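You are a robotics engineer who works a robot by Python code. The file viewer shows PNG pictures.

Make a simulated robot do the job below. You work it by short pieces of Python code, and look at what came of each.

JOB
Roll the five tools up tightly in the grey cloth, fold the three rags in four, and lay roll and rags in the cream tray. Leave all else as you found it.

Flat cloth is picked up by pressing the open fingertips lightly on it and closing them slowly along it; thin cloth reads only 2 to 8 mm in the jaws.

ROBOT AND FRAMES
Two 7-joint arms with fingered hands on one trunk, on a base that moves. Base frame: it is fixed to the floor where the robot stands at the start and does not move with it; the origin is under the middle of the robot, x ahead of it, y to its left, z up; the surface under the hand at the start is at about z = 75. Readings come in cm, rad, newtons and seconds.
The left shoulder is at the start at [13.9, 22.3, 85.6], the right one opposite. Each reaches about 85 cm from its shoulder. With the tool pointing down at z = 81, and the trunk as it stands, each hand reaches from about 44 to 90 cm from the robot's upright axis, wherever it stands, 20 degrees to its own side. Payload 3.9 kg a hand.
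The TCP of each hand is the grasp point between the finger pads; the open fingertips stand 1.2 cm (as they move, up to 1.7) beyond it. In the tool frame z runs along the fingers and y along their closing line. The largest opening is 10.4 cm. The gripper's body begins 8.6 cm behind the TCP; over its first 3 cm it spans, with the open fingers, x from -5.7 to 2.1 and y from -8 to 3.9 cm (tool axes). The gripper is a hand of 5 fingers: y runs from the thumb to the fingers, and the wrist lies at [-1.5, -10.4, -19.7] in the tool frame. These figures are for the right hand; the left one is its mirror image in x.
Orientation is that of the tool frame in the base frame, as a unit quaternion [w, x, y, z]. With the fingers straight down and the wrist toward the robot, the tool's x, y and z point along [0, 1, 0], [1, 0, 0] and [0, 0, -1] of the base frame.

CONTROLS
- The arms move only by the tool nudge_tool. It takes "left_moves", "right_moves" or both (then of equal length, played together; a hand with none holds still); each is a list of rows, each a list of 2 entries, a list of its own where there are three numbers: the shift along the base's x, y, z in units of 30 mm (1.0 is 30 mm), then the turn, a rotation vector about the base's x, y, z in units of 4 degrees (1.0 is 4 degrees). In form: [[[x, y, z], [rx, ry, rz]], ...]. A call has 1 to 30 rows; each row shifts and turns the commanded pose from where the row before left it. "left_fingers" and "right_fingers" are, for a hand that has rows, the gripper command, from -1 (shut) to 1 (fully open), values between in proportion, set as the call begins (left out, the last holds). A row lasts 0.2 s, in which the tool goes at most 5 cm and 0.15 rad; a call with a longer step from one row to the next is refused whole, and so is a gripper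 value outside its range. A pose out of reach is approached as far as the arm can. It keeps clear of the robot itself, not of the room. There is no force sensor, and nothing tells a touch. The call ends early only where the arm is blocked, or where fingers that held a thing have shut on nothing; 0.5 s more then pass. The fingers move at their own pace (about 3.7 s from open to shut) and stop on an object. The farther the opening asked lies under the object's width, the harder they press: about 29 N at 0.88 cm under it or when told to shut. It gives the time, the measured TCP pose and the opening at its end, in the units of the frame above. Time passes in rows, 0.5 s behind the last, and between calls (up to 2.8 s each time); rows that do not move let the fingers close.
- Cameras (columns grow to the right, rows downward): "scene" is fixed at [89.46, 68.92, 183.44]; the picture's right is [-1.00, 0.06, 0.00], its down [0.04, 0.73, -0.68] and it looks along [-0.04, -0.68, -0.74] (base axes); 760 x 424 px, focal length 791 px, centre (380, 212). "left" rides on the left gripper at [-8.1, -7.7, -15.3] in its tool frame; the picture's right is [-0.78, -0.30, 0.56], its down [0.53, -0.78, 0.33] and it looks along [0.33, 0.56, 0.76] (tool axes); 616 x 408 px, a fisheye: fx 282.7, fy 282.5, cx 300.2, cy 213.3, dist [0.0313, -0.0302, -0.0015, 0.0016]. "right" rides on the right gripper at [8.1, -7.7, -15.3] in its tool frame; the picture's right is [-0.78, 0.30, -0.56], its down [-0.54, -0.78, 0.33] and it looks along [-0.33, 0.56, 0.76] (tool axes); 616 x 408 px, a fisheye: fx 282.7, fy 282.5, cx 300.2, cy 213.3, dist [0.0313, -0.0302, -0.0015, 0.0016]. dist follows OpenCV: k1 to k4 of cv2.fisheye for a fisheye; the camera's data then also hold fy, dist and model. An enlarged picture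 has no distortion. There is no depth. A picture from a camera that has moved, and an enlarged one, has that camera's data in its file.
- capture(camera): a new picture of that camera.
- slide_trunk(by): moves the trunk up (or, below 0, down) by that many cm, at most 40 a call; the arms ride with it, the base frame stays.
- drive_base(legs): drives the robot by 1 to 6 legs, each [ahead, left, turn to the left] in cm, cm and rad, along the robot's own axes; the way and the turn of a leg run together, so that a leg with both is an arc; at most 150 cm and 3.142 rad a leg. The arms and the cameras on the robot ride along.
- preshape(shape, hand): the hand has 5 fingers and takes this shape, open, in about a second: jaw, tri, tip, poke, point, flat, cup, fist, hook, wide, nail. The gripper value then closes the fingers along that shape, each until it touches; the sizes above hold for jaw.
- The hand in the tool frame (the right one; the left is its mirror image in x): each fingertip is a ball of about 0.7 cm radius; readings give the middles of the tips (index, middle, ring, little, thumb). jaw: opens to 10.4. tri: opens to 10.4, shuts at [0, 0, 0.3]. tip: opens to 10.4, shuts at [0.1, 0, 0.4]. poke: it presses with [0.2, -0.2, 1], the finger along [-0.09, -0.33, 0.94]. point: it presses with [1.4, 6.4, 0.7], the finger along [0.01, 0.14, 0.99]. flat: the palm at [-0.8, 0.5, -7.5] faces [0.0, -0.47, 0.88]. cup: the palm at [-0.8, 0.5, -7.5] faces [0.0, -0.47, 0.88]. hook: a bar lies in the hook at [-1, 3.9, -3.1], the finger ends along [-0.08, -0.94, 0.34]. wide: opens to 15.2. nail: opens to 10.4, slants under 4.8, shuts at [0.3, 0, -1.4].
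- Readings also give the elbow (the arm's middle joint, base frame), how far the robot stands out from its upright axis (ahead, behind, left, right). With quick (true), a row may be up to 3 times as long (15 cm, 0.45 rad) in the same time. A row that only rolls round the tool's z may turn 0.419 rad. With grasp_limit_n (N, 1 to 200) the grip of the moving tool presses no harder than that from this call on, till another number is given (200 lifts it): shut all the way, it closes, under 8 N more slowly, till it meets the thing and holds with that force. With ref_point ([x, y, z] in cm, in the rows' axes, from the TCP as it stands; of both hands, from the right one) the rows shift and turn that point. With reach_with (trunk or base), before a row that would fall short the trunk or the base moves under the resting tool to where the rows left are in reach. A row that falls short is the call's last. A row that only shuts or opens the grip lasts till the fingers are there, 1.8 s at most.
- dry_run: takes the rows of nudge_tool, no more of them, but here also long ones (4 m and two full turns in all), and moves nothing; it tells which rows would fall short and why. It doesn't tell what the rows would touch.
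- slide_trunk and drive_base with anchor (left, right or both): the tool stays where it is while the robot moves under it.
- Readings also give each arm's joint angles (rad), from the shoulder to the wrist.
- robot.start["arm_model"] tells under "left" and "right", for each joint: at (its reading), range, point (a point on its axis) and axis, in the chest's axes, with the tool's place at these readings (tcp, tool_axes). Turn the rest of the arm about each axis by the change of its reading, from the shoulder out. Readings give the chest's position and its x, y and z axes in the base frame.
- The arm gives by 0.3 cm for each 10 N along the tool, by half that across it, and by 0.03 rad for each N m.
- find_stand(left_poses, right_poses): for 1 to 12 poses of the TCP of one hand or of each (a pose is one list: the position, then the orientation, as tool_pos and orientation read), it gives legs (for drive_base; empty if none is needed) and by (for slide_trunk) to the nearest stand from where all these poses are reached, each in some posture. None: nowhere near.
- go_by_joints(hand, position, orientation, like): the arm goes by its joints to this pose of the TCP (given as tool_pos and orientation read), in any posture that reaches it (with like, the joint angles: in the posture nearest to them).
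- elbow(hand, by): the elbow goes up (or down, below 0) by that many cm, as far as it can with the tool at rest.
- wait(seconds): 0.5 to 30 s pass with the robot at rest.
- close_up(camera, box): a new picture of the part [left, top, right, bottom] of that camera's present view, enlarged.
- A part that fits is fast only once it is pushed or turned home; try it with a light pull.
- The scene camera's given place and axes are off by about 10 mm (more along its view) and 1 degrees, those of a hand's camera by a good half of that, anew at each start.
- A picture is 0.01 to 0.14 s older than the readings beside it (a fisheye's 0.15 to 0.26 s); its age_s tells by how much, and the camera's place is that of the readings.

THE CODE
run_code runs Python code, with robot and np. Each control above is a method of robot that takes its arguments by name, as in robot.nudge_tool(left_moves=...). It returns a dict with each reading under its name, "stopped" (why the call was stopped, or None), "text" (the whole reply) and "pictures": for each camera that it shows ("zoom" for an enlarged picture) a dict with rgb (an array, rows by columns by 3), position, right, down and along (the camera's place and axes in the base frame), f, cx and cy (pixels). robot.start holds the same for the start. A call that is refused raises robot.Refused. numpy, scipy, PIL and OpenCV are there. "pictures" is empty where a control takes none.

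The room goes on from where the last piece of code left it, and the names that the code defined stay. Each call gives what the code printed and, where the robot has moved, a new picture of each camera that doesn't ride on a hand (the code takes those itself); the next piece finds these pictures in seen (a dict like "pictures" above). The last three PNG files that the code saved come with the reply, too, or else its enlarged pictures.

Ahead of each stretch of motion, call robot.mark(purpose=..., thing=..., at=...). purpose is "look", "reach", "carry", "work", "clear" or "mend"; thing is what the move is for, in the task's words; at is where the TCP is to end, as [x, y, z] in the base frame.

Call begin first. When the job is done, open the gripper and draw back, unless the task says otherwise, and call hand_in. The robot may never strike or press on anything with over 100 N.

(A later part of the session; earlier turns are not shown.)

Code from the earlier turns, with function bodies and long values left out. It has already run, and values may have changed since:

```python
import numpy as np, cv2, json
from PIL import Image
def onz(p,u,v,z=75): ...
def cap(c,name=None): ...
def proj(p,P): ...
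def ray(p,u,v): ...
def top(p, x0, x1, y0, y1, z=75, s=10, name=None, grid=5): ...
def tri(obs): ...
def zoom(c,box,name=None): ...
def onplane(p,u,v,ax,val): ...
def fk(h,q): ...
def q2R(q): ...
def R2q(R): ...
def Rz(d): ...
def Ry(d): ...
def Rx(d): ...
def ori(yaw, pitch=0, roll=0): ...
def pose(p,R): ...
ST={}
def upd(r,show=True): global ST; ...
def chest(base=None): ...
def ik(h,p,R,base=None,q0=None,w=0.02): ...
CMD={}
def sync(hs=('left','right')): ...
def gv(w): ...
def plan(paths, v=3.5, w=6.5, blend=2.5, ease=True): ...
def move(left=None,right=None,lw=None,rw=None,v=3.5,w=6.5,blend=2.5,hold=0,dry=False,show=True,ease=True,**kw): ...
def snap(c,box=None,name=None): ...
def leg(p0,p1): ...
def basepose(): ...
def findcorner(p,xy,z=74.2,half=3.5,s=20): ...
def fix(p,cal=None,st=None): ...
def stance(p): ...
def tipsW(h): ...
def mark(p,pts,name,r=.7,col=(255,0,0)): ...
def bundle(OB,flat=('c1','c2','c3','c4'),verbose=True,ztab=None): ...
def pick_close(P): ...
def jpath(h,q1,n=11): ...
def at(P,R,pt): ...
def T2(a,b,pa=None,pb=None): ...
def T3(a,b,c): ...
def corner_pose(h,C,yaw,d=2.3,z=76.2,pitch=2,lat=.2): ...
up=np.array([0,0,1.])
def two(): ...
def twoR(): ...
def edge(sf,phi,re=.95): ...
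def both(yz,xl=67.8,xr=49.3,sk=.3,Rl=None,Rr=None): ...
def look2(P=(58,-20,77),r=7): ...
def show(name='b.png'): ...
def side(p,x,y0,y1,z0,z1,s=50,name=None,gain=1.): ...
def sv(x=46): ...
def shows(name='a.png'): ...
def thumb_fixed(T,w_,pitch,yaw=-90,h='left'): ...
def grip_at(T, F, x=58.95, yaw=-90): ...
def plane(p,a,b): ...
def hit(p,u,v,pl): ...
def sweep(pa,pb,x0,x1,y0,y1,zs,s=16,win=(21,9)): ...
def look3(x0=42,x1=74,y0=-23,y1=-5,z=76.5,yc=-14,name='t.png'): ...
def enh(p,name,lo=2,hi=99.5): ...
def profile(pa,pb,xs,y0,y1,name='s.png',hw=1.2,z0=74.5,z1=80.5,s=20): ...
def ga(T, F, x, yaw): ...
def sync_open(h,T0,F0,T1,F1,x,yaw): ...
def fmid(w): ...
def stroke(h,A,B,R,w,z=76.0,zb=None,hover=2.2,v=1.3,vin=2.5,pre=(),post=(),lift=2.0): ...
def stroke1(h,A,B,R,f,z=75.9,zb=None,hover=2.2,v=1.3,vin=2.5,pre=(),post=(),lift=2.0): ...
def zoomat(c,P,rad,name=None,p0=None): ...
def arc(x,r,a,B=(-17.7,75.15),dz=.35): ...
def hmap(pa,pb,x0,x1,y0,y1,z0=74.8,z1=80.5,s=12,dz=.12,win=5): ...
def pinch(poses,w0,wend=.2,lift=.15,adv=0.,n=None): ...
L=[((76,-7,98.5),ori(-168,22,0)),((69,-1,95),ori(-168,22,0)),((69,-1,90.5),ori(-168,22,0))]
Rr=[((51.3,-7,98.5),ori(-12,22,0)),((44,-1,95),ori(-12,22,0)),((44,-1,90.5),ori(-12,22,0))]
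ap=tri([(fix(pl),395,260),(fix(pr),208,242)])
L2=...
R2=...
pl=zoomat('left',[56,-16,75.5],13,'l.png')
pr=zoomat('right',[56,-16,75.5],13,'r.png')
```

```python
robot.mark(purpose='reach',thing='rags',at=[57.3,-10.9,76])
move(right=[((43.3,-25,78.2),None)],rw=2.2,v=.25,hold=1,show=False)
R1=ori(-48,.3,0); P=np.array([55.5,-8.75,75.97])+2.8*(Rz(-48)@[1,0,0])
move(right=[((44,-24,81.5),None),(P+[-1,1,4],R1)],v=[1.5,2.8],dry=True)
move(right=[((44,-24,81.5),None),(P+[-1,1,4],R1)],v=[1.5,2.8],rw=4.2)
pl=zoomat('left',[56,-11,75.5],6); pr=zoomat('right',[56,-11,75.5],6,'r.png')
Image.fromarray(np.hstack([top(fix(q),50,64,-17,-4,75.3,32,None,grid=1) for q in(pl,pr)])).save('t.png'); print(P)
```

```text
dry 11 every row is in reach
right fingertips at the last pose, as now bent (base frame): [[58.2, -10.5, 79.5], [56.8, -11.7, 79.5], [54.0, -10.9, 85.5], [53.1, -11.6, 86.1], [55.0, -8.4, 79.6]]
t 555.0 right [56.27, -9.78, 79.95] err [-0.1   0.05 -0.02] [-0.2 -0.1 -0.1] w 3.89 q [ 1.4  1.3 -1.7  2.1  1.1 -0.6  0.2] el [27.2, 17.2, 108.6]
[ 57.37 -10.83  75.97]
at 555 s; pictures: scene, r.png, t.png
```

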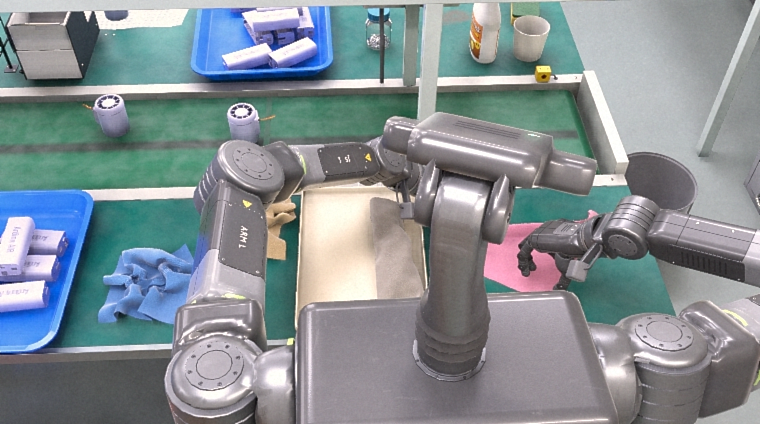

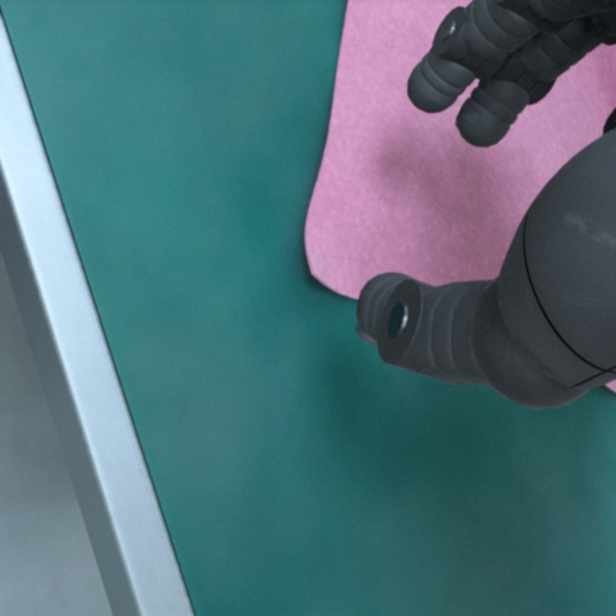

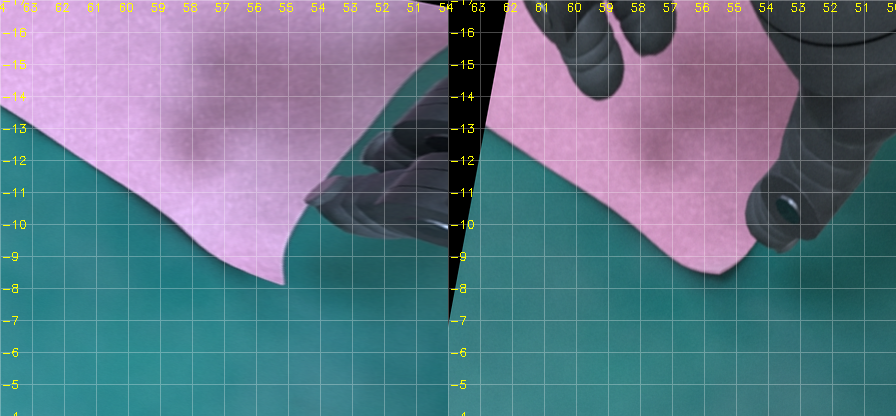

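```python
P=np.array([55.5,-8.7,75.97])+2.7*(Rz(-48)@[1,0,0])
move(right=[(P+[-.2,.2,1.5],R1),(P,R1)],v=[1.6,.9],blend=.4)
print(tipsW('right').round(2))
pinch({'right':0},4.0)
robot.mark(purpose='work',thing='rags',at=[55,-12,83])
move(right=[((55,-12,83),ori(-42,4,0))],v=1.8)
pl=zoomat('left',[57,-14,78],8,'l.png'); pr=zoomat('right',[57,-13,78],8,'r.png')
```

```text
t 556.3 right [57.29, -10.69, 76.25] err [-0.02  0.02  0.28] [-0.4 -0.2 -0.1] w 3.9 q [ 1.3  1.2 -1.7  2.   1.  -0.6  0.3] el [28.2, 15.3, 106.8]
[[ 59.72 -12.22  75.93]
 [ 58.4  -13.29  75.98]
 [ 54.91 -11.7   81.81]
 [ 54.14 -12.46  82.43]
 [ 55.27  -8.49  75.83]]
right [57.33, -10.73, 76.3] w 0.0 gaps [1.06 1.54] None
t 562.0 right [55.01, -12.02, 82.96] err [ 0.01 -0.02 -0.04] [-0.1 -0.1  0.1] w 0.0 q [ 1.4  1.3 -1.6  2.   1.5 -0.6 -0.2] el [26.9, 17.8, 109.4]
at 562 s; pictures: scene, l.png, r.png
```

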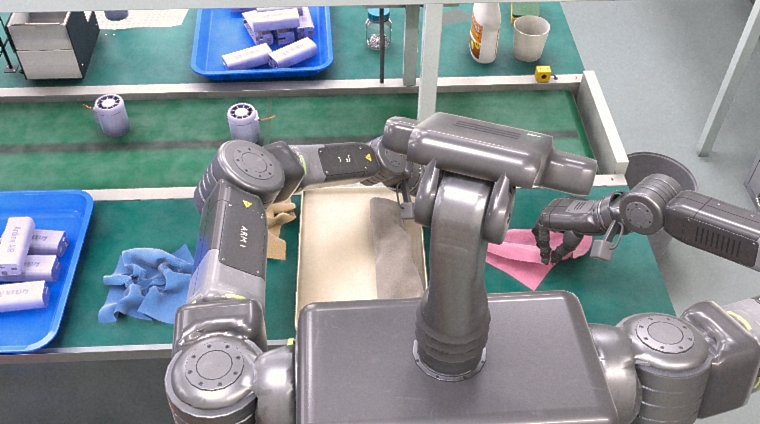

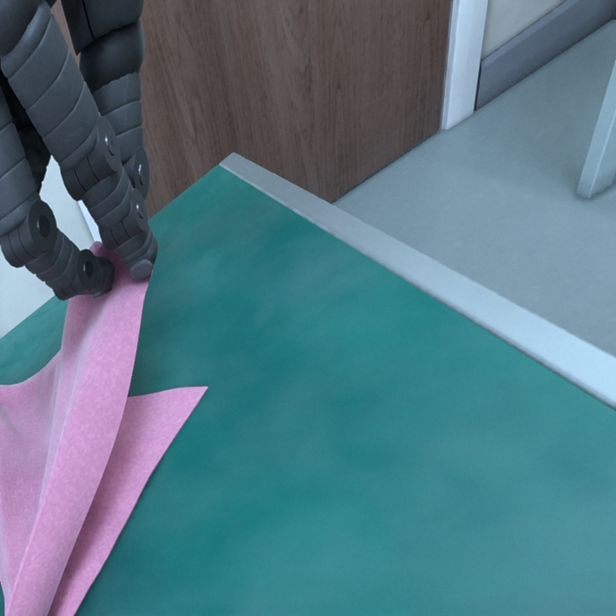

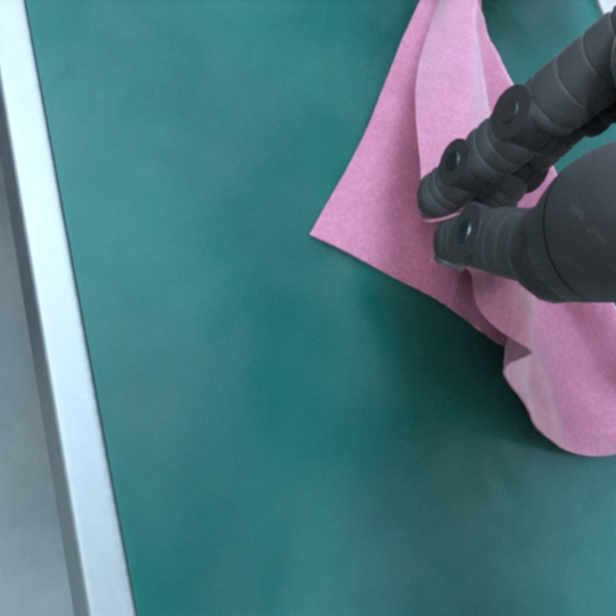

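```python
robot.mark(purpose='work',thing='rags',at=[66,-3,99])
L=[((68,-19,87),ori(-155,14,0)),((66.5,-11,97),ori(-140,20,0)),((66,-3,99),ori(-135,22,0))]
Rr=[((52,-12,91),ori(-32,14,0)),((49.5,-8,99),ori(-20,20,0)),((48.5,-3,100.5),ori(-15,22,0))]
move(left=L,right=Rr,v=2.5,dry=True)
move(left=L,right=Rr,v=2.5)
pl=snap('left',None,'l.png'); pr=snap('right',None,'r.png')
```

```text
dry 14 every row is in reach
left fingertips at the last pose, as now bent (base frame): [[64.9, -2.6, 98.9], [66.5, -3.4, 98.7], [69.7, -2.6, 104.9], [70.7, -3.3, 105.4], [66.4, -2.0, 98.4]]
right fingertips at the last pose, as now bent (base frame): [[49.3, -2.3, 100.2], [49.3, -4.1, 100.4], [45.0, -4.6, 106.4], [44.5, -5.7, 106.8], [48.0, -3.1, 99.9]]
t 566.3 left [65.92, -2.95, 99.07] err [-0.08  0.05  0.07] [-0.2 -0.5  0.3] w 0.06 q [ 2.4  0.  -2.1  2.3  0.6 -0.9  2.2] el [101.0, 3.5, 134.1]
t 566.3 right [48.44, -3.01, 100.49] err [-0.06 -0.01 -0.01] [-0.  -0.1 -0.3] w 0.0 q [ 1.5  1.7 -1.3  2.   2.5 -1.1 -1.2] el [25.2, 29.6, 113.0]
at 567 s; pictures: scene, l.png, r.png
```

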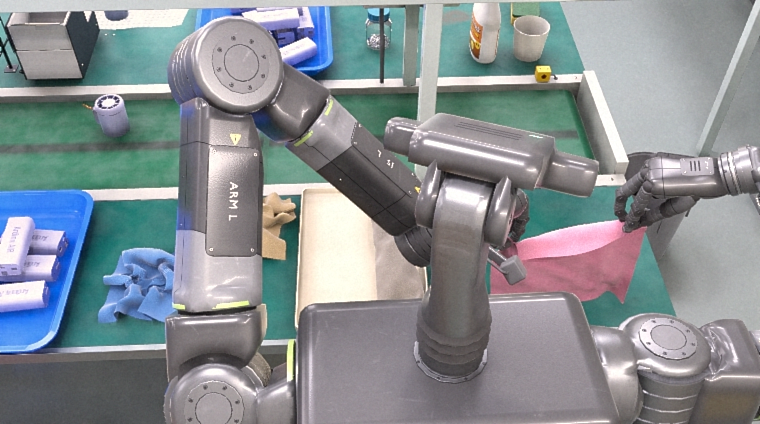

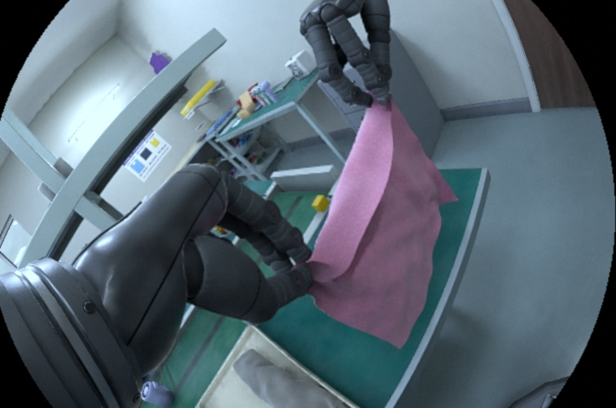

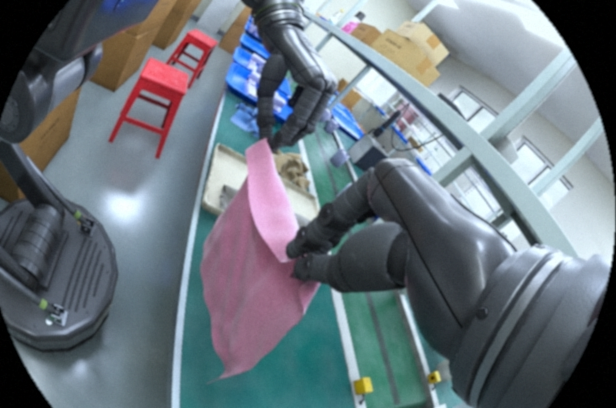

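```python
A,Bq=fix(pl),fix(pr)
print(tri([(A,458,200),(Bq,219,379)]),tri([(A,402,347),(Bq,200,268)]))
```

```text
(array([44.49, -4.78, 79.44]), [1.35, 1.35]) (array([65.53, -6.4 , 71.89]), [0.52, 0.52])
at 567 s; pictures: none, as the robot has not moved
```

```python
robot.mark(purpose='work',thing='rags',at=[66.3,-25,83])
L=[((66.2,1,97),ori(-140,22,0)),((66.2,.5,93),ori(-145,22,0)),((66.3,-7,90.5),ori(-150,20,0)),((66.3,-16,86.5),ori(-150,16,0)),((66.3,-24,83),ori(-150,12,0))]
Rr=[((48.2,1,98.5),ori(-15,22,0)),((48.2,.5,94.5),ori(-15,22,0)),((48,-7.6,92),ori(-15,20,0)),((48,-17.2,87.5),ori(-15,16,0)),((48,-25.5,83.6),ori(-15,12,0))]
move(left=L,right=Rr,v=2,dry=True)
move(left=L,right=Rr,v=2)
pl=zoomat('left',[57,-15,75.5],13,'l.png'); pr=zoomat('right',[57,-15,75.5],13,'r.png')
Image.fromarray(np.hstack([top(fix(q),38,74,-30,0,75.2,16,None,grid=2) for q in(pl,pr)])).save('t.png')
```

```text
dry 20 every row is in reach
left fingertips at the last pose, as now bent (base frame): [[65.5, -23.4, 82.8], [66.8, -24.5, 82.7], [69.0, -25.2, 89.3], [69.7, -26.1, 89.8], [66.9, -23.2, 82.6]]
right fingertips at the last pose, as now bent (base frame): [[48.6, -24.7, 83.3], [48.7, -26.6, 83.4], [45.5, -27.4, 89.9], [45.1, -28.5, 90.3], [47.4, -25.6, 83.1]]
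t 571.8 left [66.18, -23.97, 83.05] err [-0.12  0.03  0.05] [-0.   0.1 -0.1] w 0.06 q [ 1.9 -0.1 -2.4  1.3  0.5  0.   1.6] el [98.9, -4.0, 119.1]
t 571.8 right [48.03, -25.56, 83.58] err [ 0.03 -0.06 -0.02] [-0.3 -0.1  0.2] w 0.0 q [ 1.4  0.9 -1.6  1.   2.4 -1.2 -1.5] el [33.6, 6.5, 107.6]
at 572 s; pictures: scene, l.png, r.png, t.png
```

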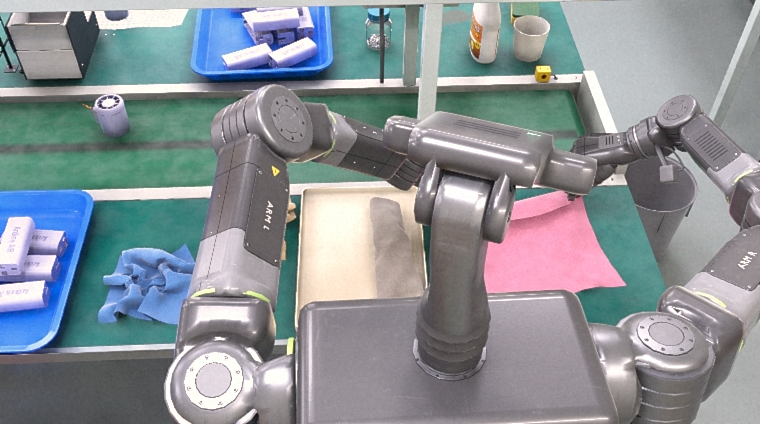

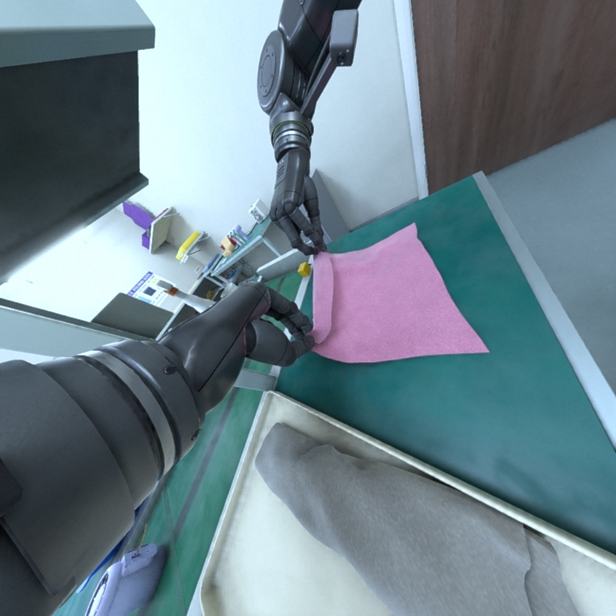

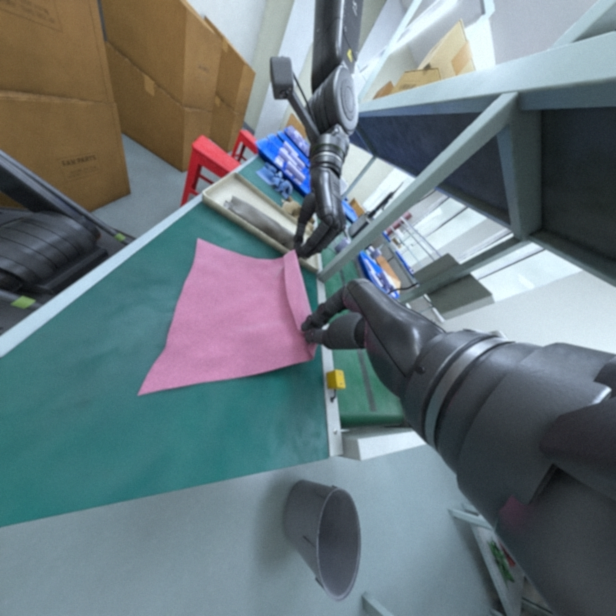

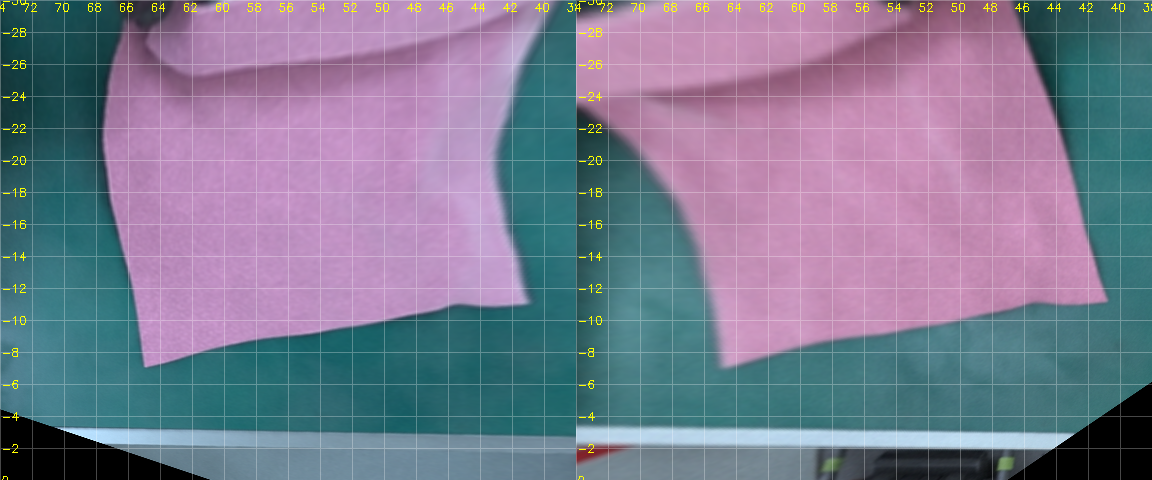

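```python
robot.mark(purpose='work',thing='rags',at=[63.9,-12.3,79.3])
L=[((65.8,-21,83),ori(-140,10,0)),((64.8,-16.5,82),ori(-125,8,0)),((63.9,-12.3,79.3),ori(-112,6,0))]
Rr=[((48.4,-22.5,85),ori(-12,10,0)),((47.6,-16.8,84),ori(-6,8,0)),((46.4,-11.4,79.5),ori(-2,6,0))]
move(left=L,right=Rr,v=1.6,dry=True)
```

```text
dry 12 every row is in reach
left fingertips at the last pose, as now bent (base frame): [[62.8, -12.3, 79.1], [64.7, -12.3, 79.0], [66.5, -12.1, 85.8], [67.7, -12.5, 86.3], [63.9, -11.1, 79.0]]
right fingertips at the last pose, as now bent (base frame): [[46.8, -10.5, 79.1], [47.4, -12.3, 79.1], [45.1, -13.8, 86.0], [45.0, -15.0, 86.4], [45.8, -11.7, 79.0]]
at 572 s; pictures: scene
```

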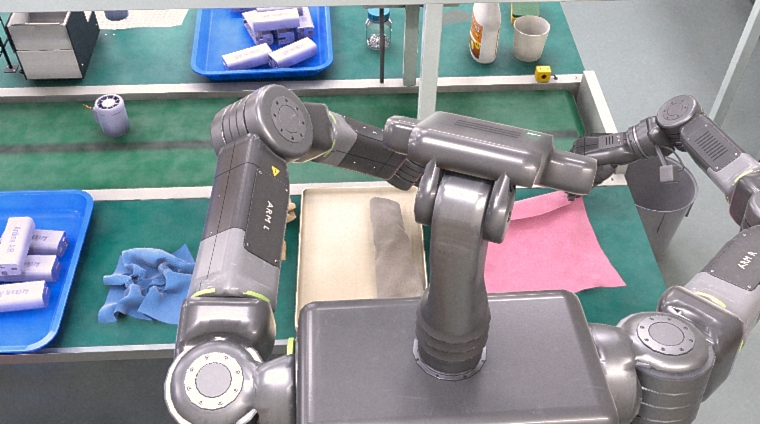

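```python
move(left=L,right=Rr,v=1.6)
pl=zoomat('left',[55,-14,76],11,'l.png'); pr=zoomat('right',[55,-14,76],11,'r.png')
Image.fromarray(np.hstack([top(fix(q),38,74,-30,0,75.4,16,None,grid=2) for q in(pl,pr)])).save('t.png')
```

```text
t 574.8 left [63.89, -12.24, 79.38] err [-0.01  0.06  0.08] [-0.  -0.2 -0.2] w 0.06 q [ 1.7 -0.1 -2.   1.6  0.7 -1.1  1.8] el [97.2, -4.4, 111.5]
t 574.8 right [46.39, -11.41, 79.42] err [-0.01 -0.01 -0.08] [ 0.1 -0.2  0.1] w 0.0 q [ 1.4  1.2 -1.6  1.5  2.3 -1.1 -1.6] el [27.9, 15.4, 108.6]
at 575 s; pictures: scene, l.png, r.png, t.png
```

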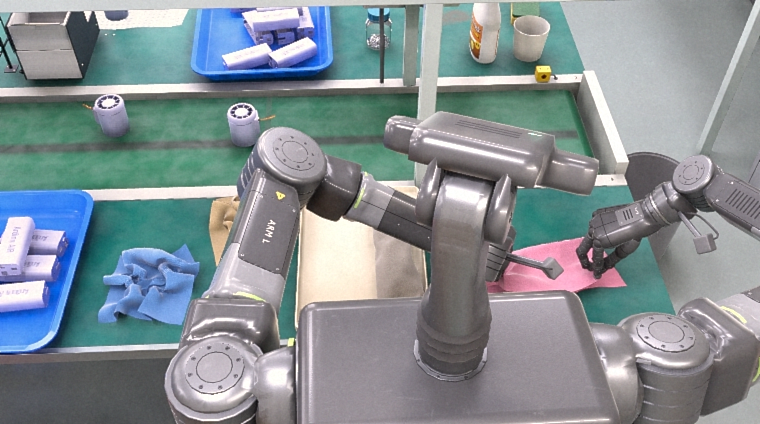

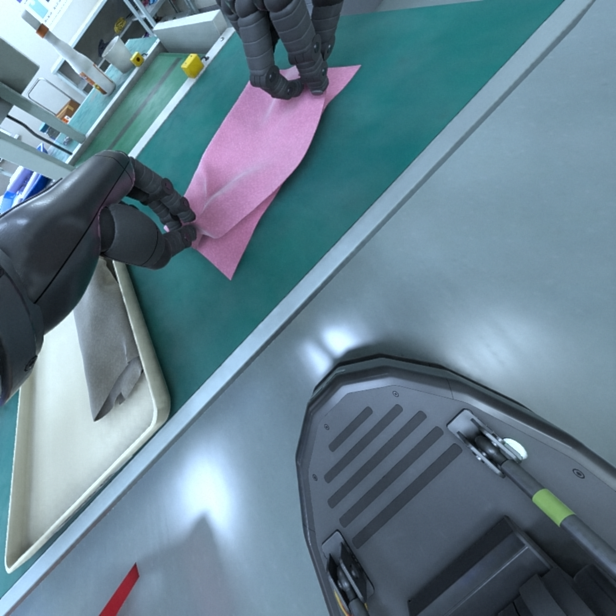

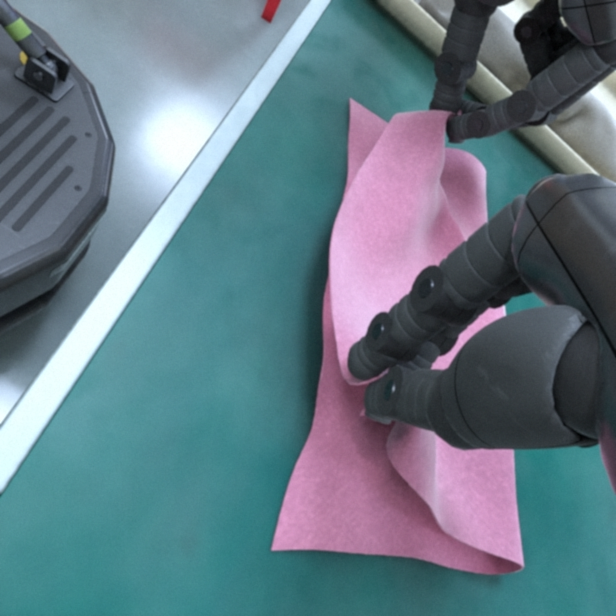

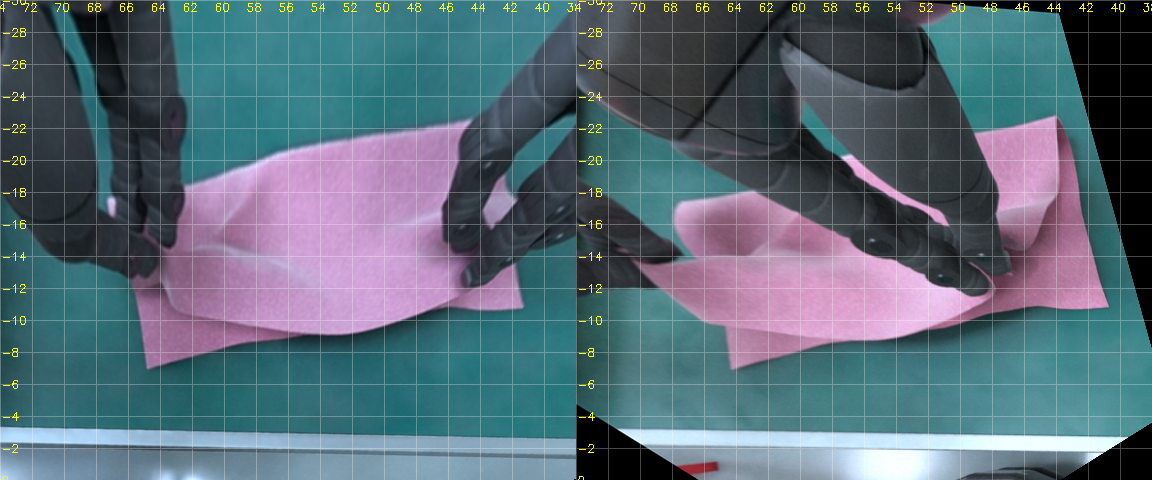

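```python
import inspect
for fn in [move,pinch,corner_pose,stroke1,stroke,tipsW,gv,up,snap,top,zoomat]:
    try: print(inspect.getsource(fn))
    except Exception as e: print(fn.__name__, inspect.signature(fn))
print(CMD)
print({k:v for k,v in ST.items() if k not in('pictures','text')} if isinstance(ST,dict) else ST)
pl=snap('left',None,'l.png'); pr=snap('right',None,'r.png')
```

```text
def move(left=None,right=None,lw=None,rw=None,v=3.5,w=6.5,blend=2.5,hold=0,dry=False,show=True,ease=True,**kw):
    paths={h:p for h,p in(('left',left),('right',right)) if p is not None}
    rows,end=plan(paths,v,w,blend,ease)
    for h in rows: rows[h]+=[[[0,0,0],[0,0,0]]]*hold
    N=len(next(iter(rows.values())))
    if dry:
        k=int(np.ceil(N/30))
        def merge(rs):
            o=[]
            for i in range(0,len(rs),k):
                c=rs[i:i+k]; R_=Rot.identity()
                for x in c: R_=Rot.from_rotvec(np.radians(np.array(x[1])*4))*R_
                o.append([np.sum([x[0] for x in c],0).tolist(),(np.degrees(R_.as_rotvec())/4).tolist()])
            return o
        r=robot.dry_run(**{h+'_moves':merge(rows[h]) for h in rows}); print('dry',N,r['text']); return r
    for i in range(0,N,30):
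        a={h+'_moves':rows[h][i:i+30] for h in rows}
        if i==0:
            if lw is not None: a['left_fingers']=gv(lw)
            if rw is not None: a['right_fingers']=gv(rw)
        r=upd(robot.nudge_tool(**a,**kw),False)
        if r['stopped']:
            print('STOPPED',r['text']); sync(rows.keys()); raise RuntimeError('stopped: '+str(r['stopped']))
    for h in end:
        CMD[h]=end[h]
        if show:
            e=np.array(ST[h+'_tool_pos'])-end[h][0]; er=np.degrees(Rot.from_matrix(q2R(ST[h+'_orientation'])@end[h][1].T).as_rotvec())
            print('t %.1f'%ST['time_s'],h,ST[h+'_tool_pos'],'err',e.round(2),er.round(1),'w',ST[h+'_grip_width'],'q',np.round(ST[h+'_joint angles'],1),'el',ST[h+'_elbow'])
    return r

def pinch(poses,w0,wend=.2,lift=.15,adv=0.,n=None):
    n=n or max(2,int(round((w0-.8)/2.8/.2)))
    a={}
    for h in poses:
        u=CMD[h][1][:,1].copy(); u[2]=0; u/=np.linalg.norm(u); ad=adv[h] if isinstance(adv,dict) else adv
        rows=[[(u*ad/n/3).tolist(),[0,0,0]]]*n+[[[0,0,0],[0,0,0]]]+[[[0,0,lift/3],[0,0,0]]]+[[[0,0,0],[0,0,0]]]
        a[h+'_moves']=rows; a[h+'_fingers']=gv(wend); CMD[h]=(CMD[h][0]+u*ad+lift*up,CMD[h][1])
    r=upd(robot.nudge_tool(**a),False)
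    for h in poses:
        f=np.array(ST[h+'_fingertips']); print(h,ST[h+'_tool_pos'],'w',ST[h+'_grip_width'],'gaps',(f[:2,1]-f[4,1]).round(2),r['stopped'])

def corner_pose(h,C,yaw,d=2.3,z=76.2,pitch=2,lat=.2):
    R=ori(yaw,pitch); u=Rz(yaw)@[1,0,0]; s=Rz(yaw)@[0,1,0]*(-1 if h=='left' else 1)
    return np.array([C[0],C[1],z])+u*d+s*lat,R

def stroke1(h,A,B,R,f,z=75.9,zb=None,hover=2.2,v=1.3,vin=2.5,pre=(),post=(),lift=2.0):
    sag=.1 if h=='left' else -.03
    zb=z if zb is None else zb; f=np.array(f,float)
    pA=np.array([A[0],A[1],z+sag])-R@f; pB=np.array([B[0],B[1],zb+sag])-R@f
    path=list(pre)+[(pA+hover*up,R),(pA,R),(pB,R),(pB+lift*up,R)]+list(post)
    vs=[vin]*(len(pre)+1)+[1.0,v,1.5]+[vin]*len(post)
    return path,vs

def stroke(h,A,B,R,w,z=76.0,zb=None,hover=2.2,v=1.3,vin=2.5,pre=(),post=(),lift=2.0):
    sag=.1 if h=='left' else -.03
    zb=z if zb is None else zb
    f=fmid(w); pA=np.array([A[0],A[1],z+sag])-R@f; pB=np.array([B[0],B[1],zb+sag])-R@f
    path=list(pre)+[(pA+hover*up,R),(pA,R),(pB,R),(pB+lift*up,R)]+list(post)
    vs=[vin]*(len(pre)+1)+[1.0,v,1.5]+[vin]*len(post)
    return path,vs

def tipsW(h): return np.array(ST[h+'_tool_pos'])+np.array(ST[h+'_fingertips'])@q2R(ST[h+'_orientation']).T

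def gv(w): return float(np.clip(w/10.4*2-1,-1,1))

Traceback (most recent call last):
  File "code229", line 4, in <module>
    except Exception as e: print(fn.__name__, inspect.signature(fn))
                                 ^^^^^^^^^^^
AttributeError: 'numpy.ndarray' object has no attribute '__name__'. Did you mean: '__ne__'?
at 575 s; pictures: none, as the robot has not moved
```

```python
print(CMD)
print({k:v for k,v in ST.items() if k not in('pictures','text')})
pl=snap('left',None,'l.png'); pr=snap('right',None,'r.png'); ps=snap('scene',None,'s.png')
```

```text
{'left': (array([ 63.9, -12.3,  79.3]), array([[ 0.93, -0.37, -0.04],
       [-0.37, -0.92, -0.1 ],
       [ 0.  ,  0.1 , -0.99]])), 'right': (array([ 46.4, -11.4,  79.5]), array([[ 0.03,  0.99,  0.1 ],
       [ 1.  , -0.03, -0.  ],
       [ 0.  ,  0.1 , -0.99]]))}
{'stopped': None, 'time_s': 574.8, 'left_tool_pos': [63.89, -12.24, 79.38], 'left_orientation': [0.051, 0.98, -0.192, -0.008], 'left_grip_width': 0.06, 'left_shape': 'tri', 'left_fingertips': [[-0.9, 0.33, 0.26], [0.77, -0.33, 0.28], [2.58, -0.55, -6.56], [3.76, -0.49, -7.01], [-0.31, -1.0, 0.24]], 'left_joint angles': [1.651, -0.108, -2.028, 1.644, 0.693, -1.117, 1.765], 'left_elbow': [97.2, -4.4, 111.5], 'right_tool_pos': [46.39, -11.41, 79.42], 'right_orientation': [0.038, 0.718, 0.694, 0.038], 'right_grip_width': 0.0, 'right_shape': 'tri', 'right_fingertips': [[0.88, 0.27, 0.44], [-0.93, 1.02, 0.57], [-2.55, -0.44, -6.64], [-3.72, -0.45, -7.01], [-0.29, -0.6, 0.37]], 'right_joint angles': [1.372, 1.215, -1.648, 1.491, 2.307, -1.101, -1.585], 'right_elbow': [27.9, 15.4, 108.6], 'trunk travel left (down, up)': [-24.0, 15.1], 'robot x, y, heading': [80.37, 31.08, -1.572], 'stands out': [49.0, 40.0, 28.0, 59.0], 'chest position': [79.99, 31.83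, 112.65], 'chest axes': [[-0.0022, -0.9966, -0.0828], [1.0, -0.0024, 0.0026], [-0.0027, -0.0828, 0.9966]], 'arm_model': {'left': {'at': [2.58169, 0.51592, -1.40045, 1.65946, 1.47917, -1.69227, 1.13045], 'range': [[-1.15192, 2.96706], [-0.40143, 2.56563], [-2.56563, 2.56563], [0.03491, 2.51327], [-2.86234, 2.86234], [-2.00713, 2.00713], [-3.00197, 3.00197]], 'point': [[3.75, 15.43, -0.03], [3.76, 22.39, -0.04], [8.28, 27.24, 7.21], [19.06, 36.85, 25.14], [20.69, 28.99, 30.92], [22.17, 10.54, 39.87], [27.14, 10.54, 37.53]], 'axis': [[-0.0004, -1.0, 0.0008], [-0.8487, 0.0008, 0.5288], [-0.4602, -0.4937, -0.7379], [0.8806, -0.1482, -0.4501], [-0.0717, 0.8972, -0.4357], [-0.3858, -0.4277, -0.8174], [-0.9043, 0.0, 0.4268]], 'slides': [False, False, False, False, False, False, False], 'tcp': [40.59, 9.04, 27.28], 'tool_axes': [[-0.0007, 1.0, -0.0014], [0.8851, 0.0013, 0.4654], [0.4654, -0.001, -0.8851]]}, 'right': {'at': [1.19381, 2.23873, 0.02653, 2.2993, 2.15775, -1.21702, 0.60685], 'range': [[-1.15192, 2.96706], [-0.40143, 2.56563], [-2.56563, 2.56563], [0.03491, 2.51327], [-2.86234, 2.86234], [-2.00713, 2.00713], [-3.00197, 3.00197]], 'point': [[3.74, -15.27, -0.01], [3.74, -22.22, 0.0], [-1.93, -29.94, 2.23], [-14.47, -47.89, 9.31], [-8.65, -43.86, 16.21], [4.55, -32.86, 27.5], [9.53, -32.86, 25.15]], 'axis': [[-0.0004, -1.0, 0.0008], [-0.3655, -0.0006, -0.9308], [-0.5769, -0.7846, 0.2271], [-0.7399, 0.6197, 0.2616], [0.6422, 0.5352, 0.5487], [0.2433, -0.8212, 0.5162], [0.9044, -0.0003, -0.4267]], 'slides': [False, False, False, False, False, False, False], 'tcp': [22.98, -31.37, 14.9], 'tool_axes': [[0.0001, 1.0, -0.0005], [0.8851, 0.0002, 0.4655], [0.4655, -0.0005, -0.8851]]}}, "left joints allow a turn about the tool's z of": [1.047, -1.222], "right joints allow a turn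 about the tool's z of": [0.873, -1.92], 'right hand out of reach, approached as far as the arm can': 'row 6 (row 6: joint 2 at its end (1 is at the shoulder); short by 0.8 cm and 0.017 rad)'}
at 575 s; pictures: l.png, r.png, s.png
```

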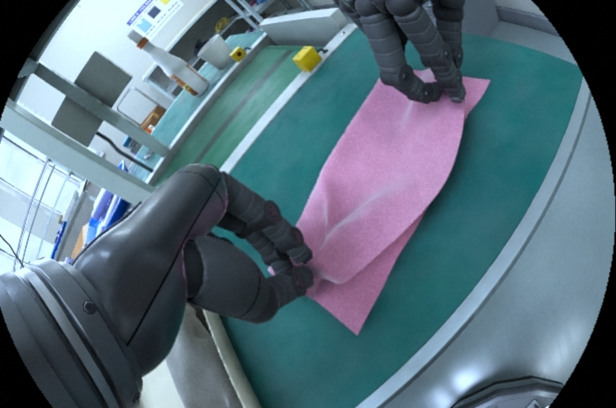

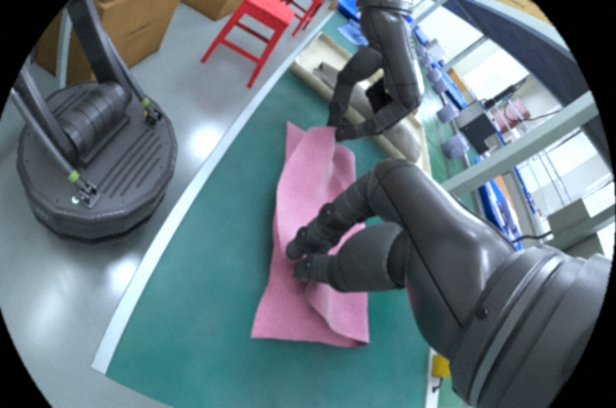

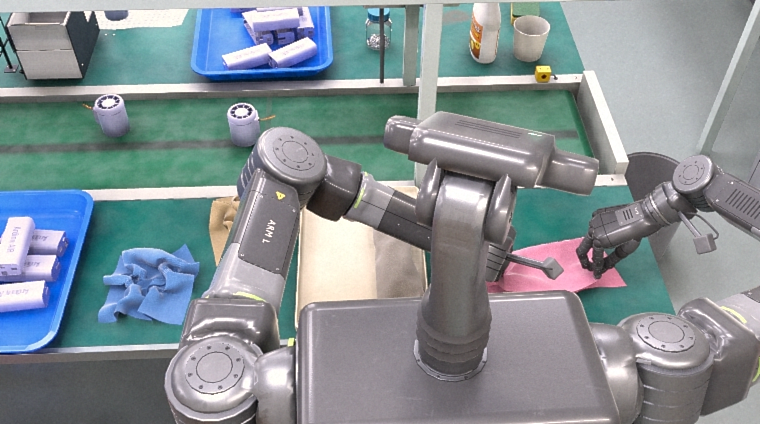

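```python
a=zoomat('left',[55,-14,77],16,'l.png'); b=zoomat('right',[50,-15,77],14,'r.png'); c=snap('scene',[480,200,660,320],'s.png')
```

```text
at 575 s; pictures: l.png, r.png, s.png
```

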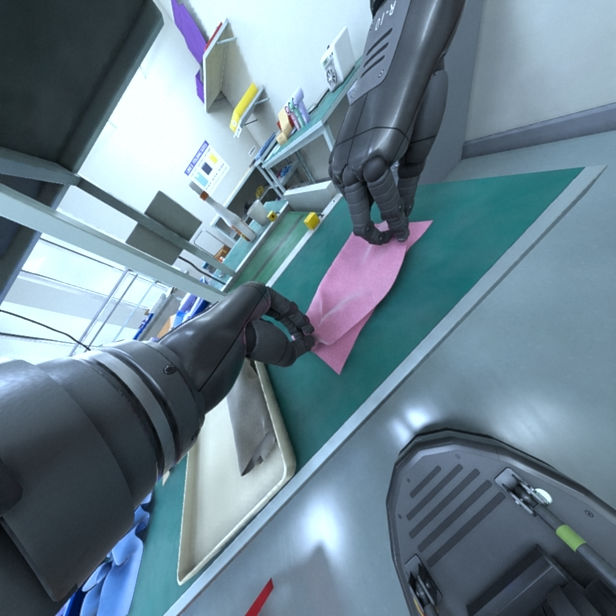

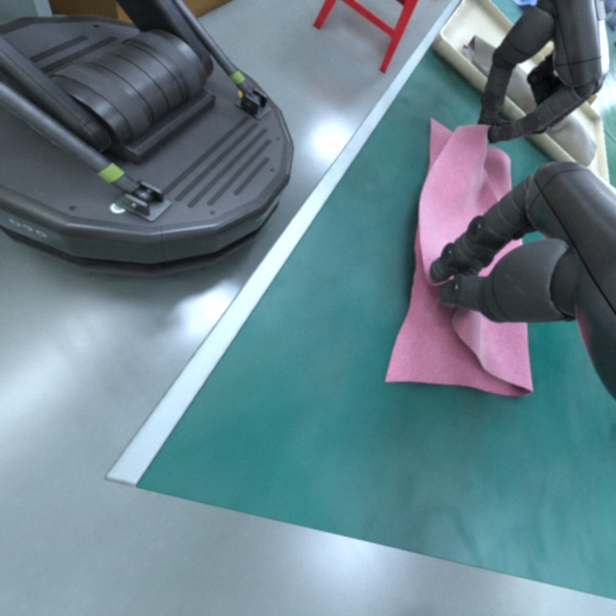

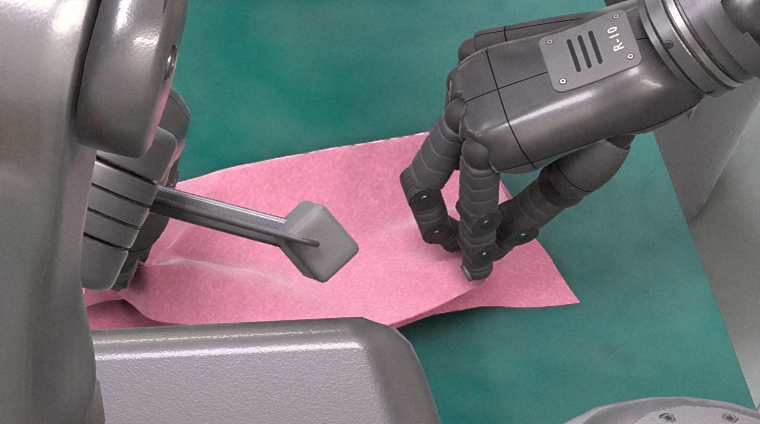

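```python
robot.mark(purpose='work',thing='pink rag: first fold',at=[64.1,-13.5,76.5])
move(left=[([64.1,-13.4,76.55],ori(-108,3))],right=[([46.6,-12.5,76.5],ori(1,3))],v=1.0)
a=snap('left',[250,60,520,350],'l.png'); b=snap('right',[220,90,420,370],'r.png'); c=snap('scene',[480,200,660,320],'s.png')
```

```text
t 576.2 left [64.05, -13.35, 76.66] err [-0.05  0.05  0.11] [ 0.1 -0.3  0. ] w 0.06 q [ 1.5 -0.1 -1.9  1.5  0.7 -1.2  1.6] el [97.7, -3.9, 106.0]
t 576.2 right [46.55, -12.47, 76.52] err [-0.05  0.03  0.02] [-0.1  0.  -0.2] w 0.0 q [ 1.4  1.1 -1.7  1.4  2.3 -1.1 -1.6] el [29.0, 13.3, 107.5]
at 576 s; pictures: scene, l.png, r.png, s.png
```

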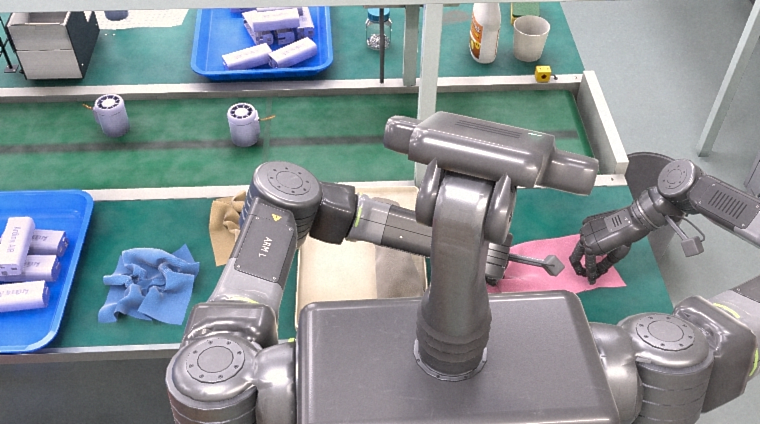

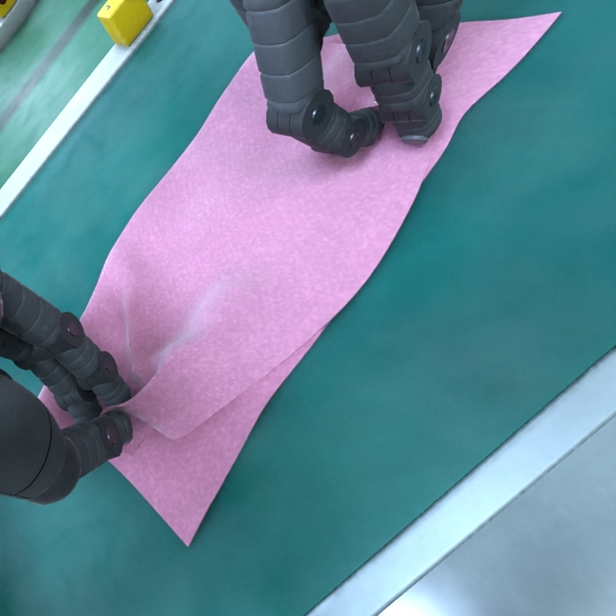

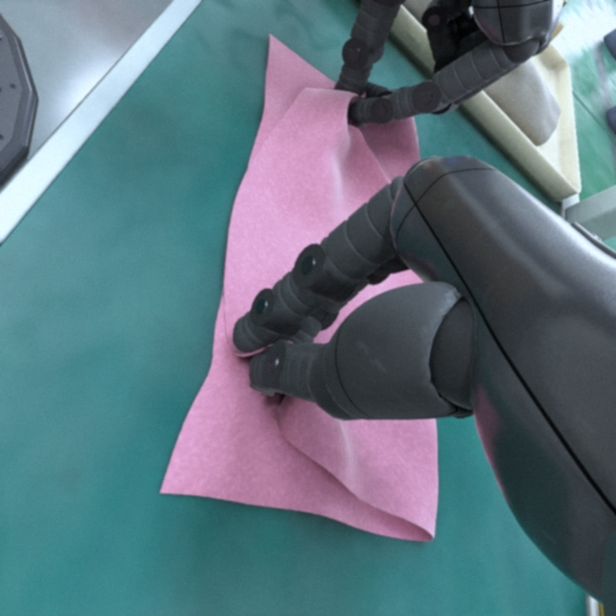

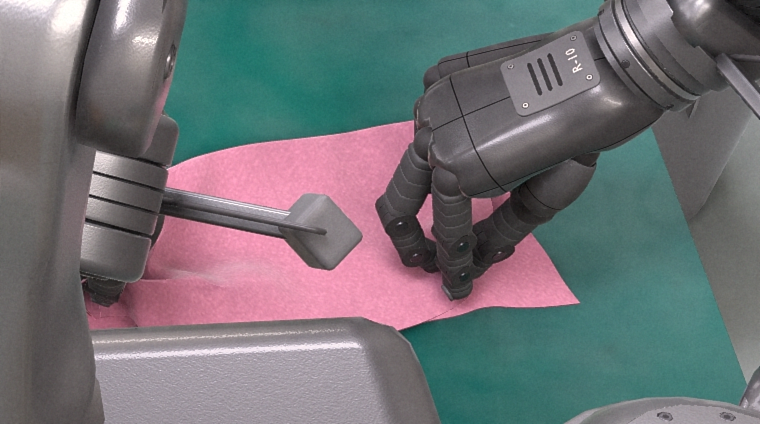

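```python
a=snap('left',[280,230,370,320],'l.png'); b=snap('right',[270,215,370,315],'r.png'); c=snap('right',[295,110,365,180],'s.png')
print(tipsW('left').round(2)); print(tipsW('right').round(2))
```

```text
[[ 63.09 -13.4   76.41]
 [ 64.88 -13.29  76.37]
 [ 66.75 -13.3   83.19]
 [ 67.86 -13.7   83.65]
 [ 64.06 -12.32  76.37]]
[[ 46.83 -11.59  76.09]
 [ 47.61 -13.39  76.01]
 [ 45.8  -15.02  83.13]
 [ 45.79 -16.19  83.5 ]
 [ 46.13 -12.73  76.12]]
at 576 s; pictures: l.png, r.png, s.png
```

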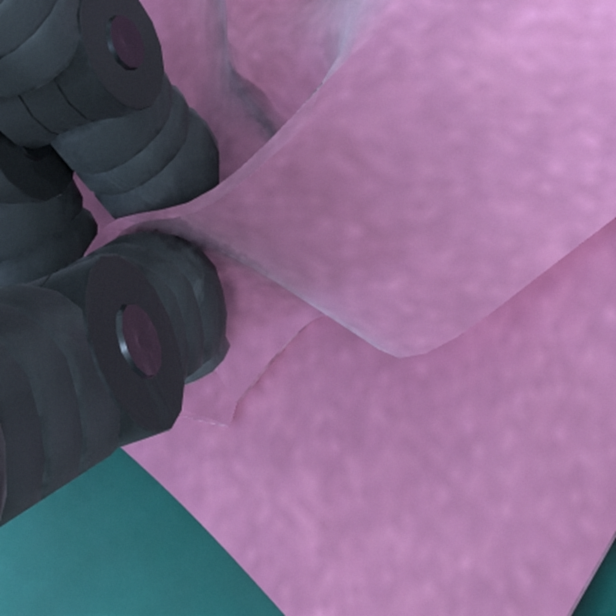

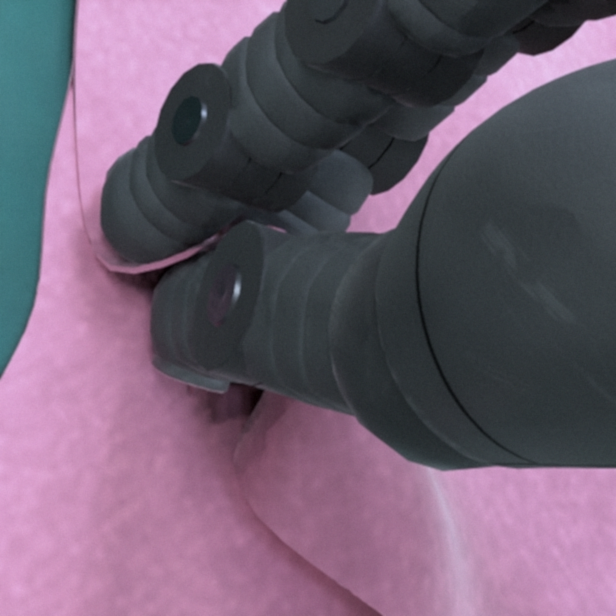

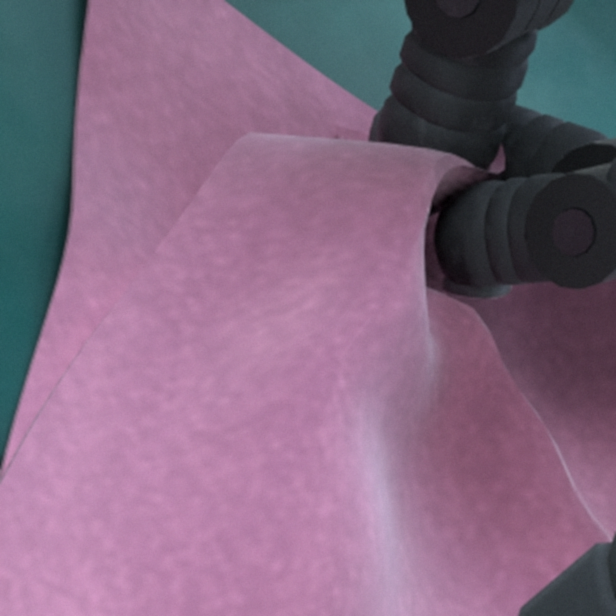

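```python
def ungather(hs,w1=4.2,w0=.2,dz=None,extra=0.,n=None):
    n=n or max(2,int(round((w1-w0)/2.8/.2)))
    a={}
    for h in hs:
        u=CMD[h][1][:,1].copy(); u[2]=0; u/=np.linalg.norm(u); ad=-((w1-w0)/2+extra)
        z=(dz or {}).get(h,0)
        rows=[[((u*ad+z*up)/n/3).tolist(),[0,0,0]]]*n
        a[h+'_moves']=rows; a[h+'_fingers']=gv(w1); CMD[h]=(CMD[h][0]+u*ad+z*up,CMD[h][1])
    r=upd(robot.nudge_tool(**a),False)
    for h in hs: print(h,ST[h+'_tool_pos'],(np.array(ST[h+'_tool_pos'])-CMD[h][0]).round(2),'w',ST[h+'_grip_width'],tipsW(h)[[0,1,4]].round(2).tolist(),r['stopped'])
robot.mark(purpose='clear',thing='pink rag: let go of the corners',at=[64.7,-11.5,76.1])
move(left=[([64.1,-13.4,76.15],ori(-106,0))],right=[([46.6,-12.5,76.25],ori(3,0))],v=.5)
ungather(['left','right'],4.4)
a=snap('left',[250,60,520,350],'l.png'); b=snap('right',[220,90,420,370],'r.png'); c=snap('scene',[480,200,660,320],'s.png')
```

```text
t 577.4 left [64.0, -13.33, 76.26] err [-0.1   0.07  0.11] [-0.1 -0.2  0.3] w 0.06 q [ 1.5 -0.1 -1.9  1.5  0.7 -1.2  1.6] el [97.3, -3.8, 105.3]
t 577.4 right [46.61, -12.47, 76.34] err [0.01 0.03 0.09] [-0.1 -0.1 -0. ] w 0.0 q [ 1.4  1.1 -1.7  1.4  2.2 -1.1 -1.6] el [29.2, 12.8, 107.6]
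left [64.53, -11.33, 76.24] [-0.15  0.05  0.09] w 3.25 [[62.93, -13.5, 75.96], [64.74, -14.07, 75.95], [64.99, -9.55, 76.04]] None
right [44.52, -12.56, 76.31] [0.02 0.05 0.06] w 4.38 [[47.39, -11.52, 75.99], [47.46, -13.26, 76.0], [41.58, -12.71, 75.97]] None
at 580 s; pictures: scene, l.png, r.png, s.png
```

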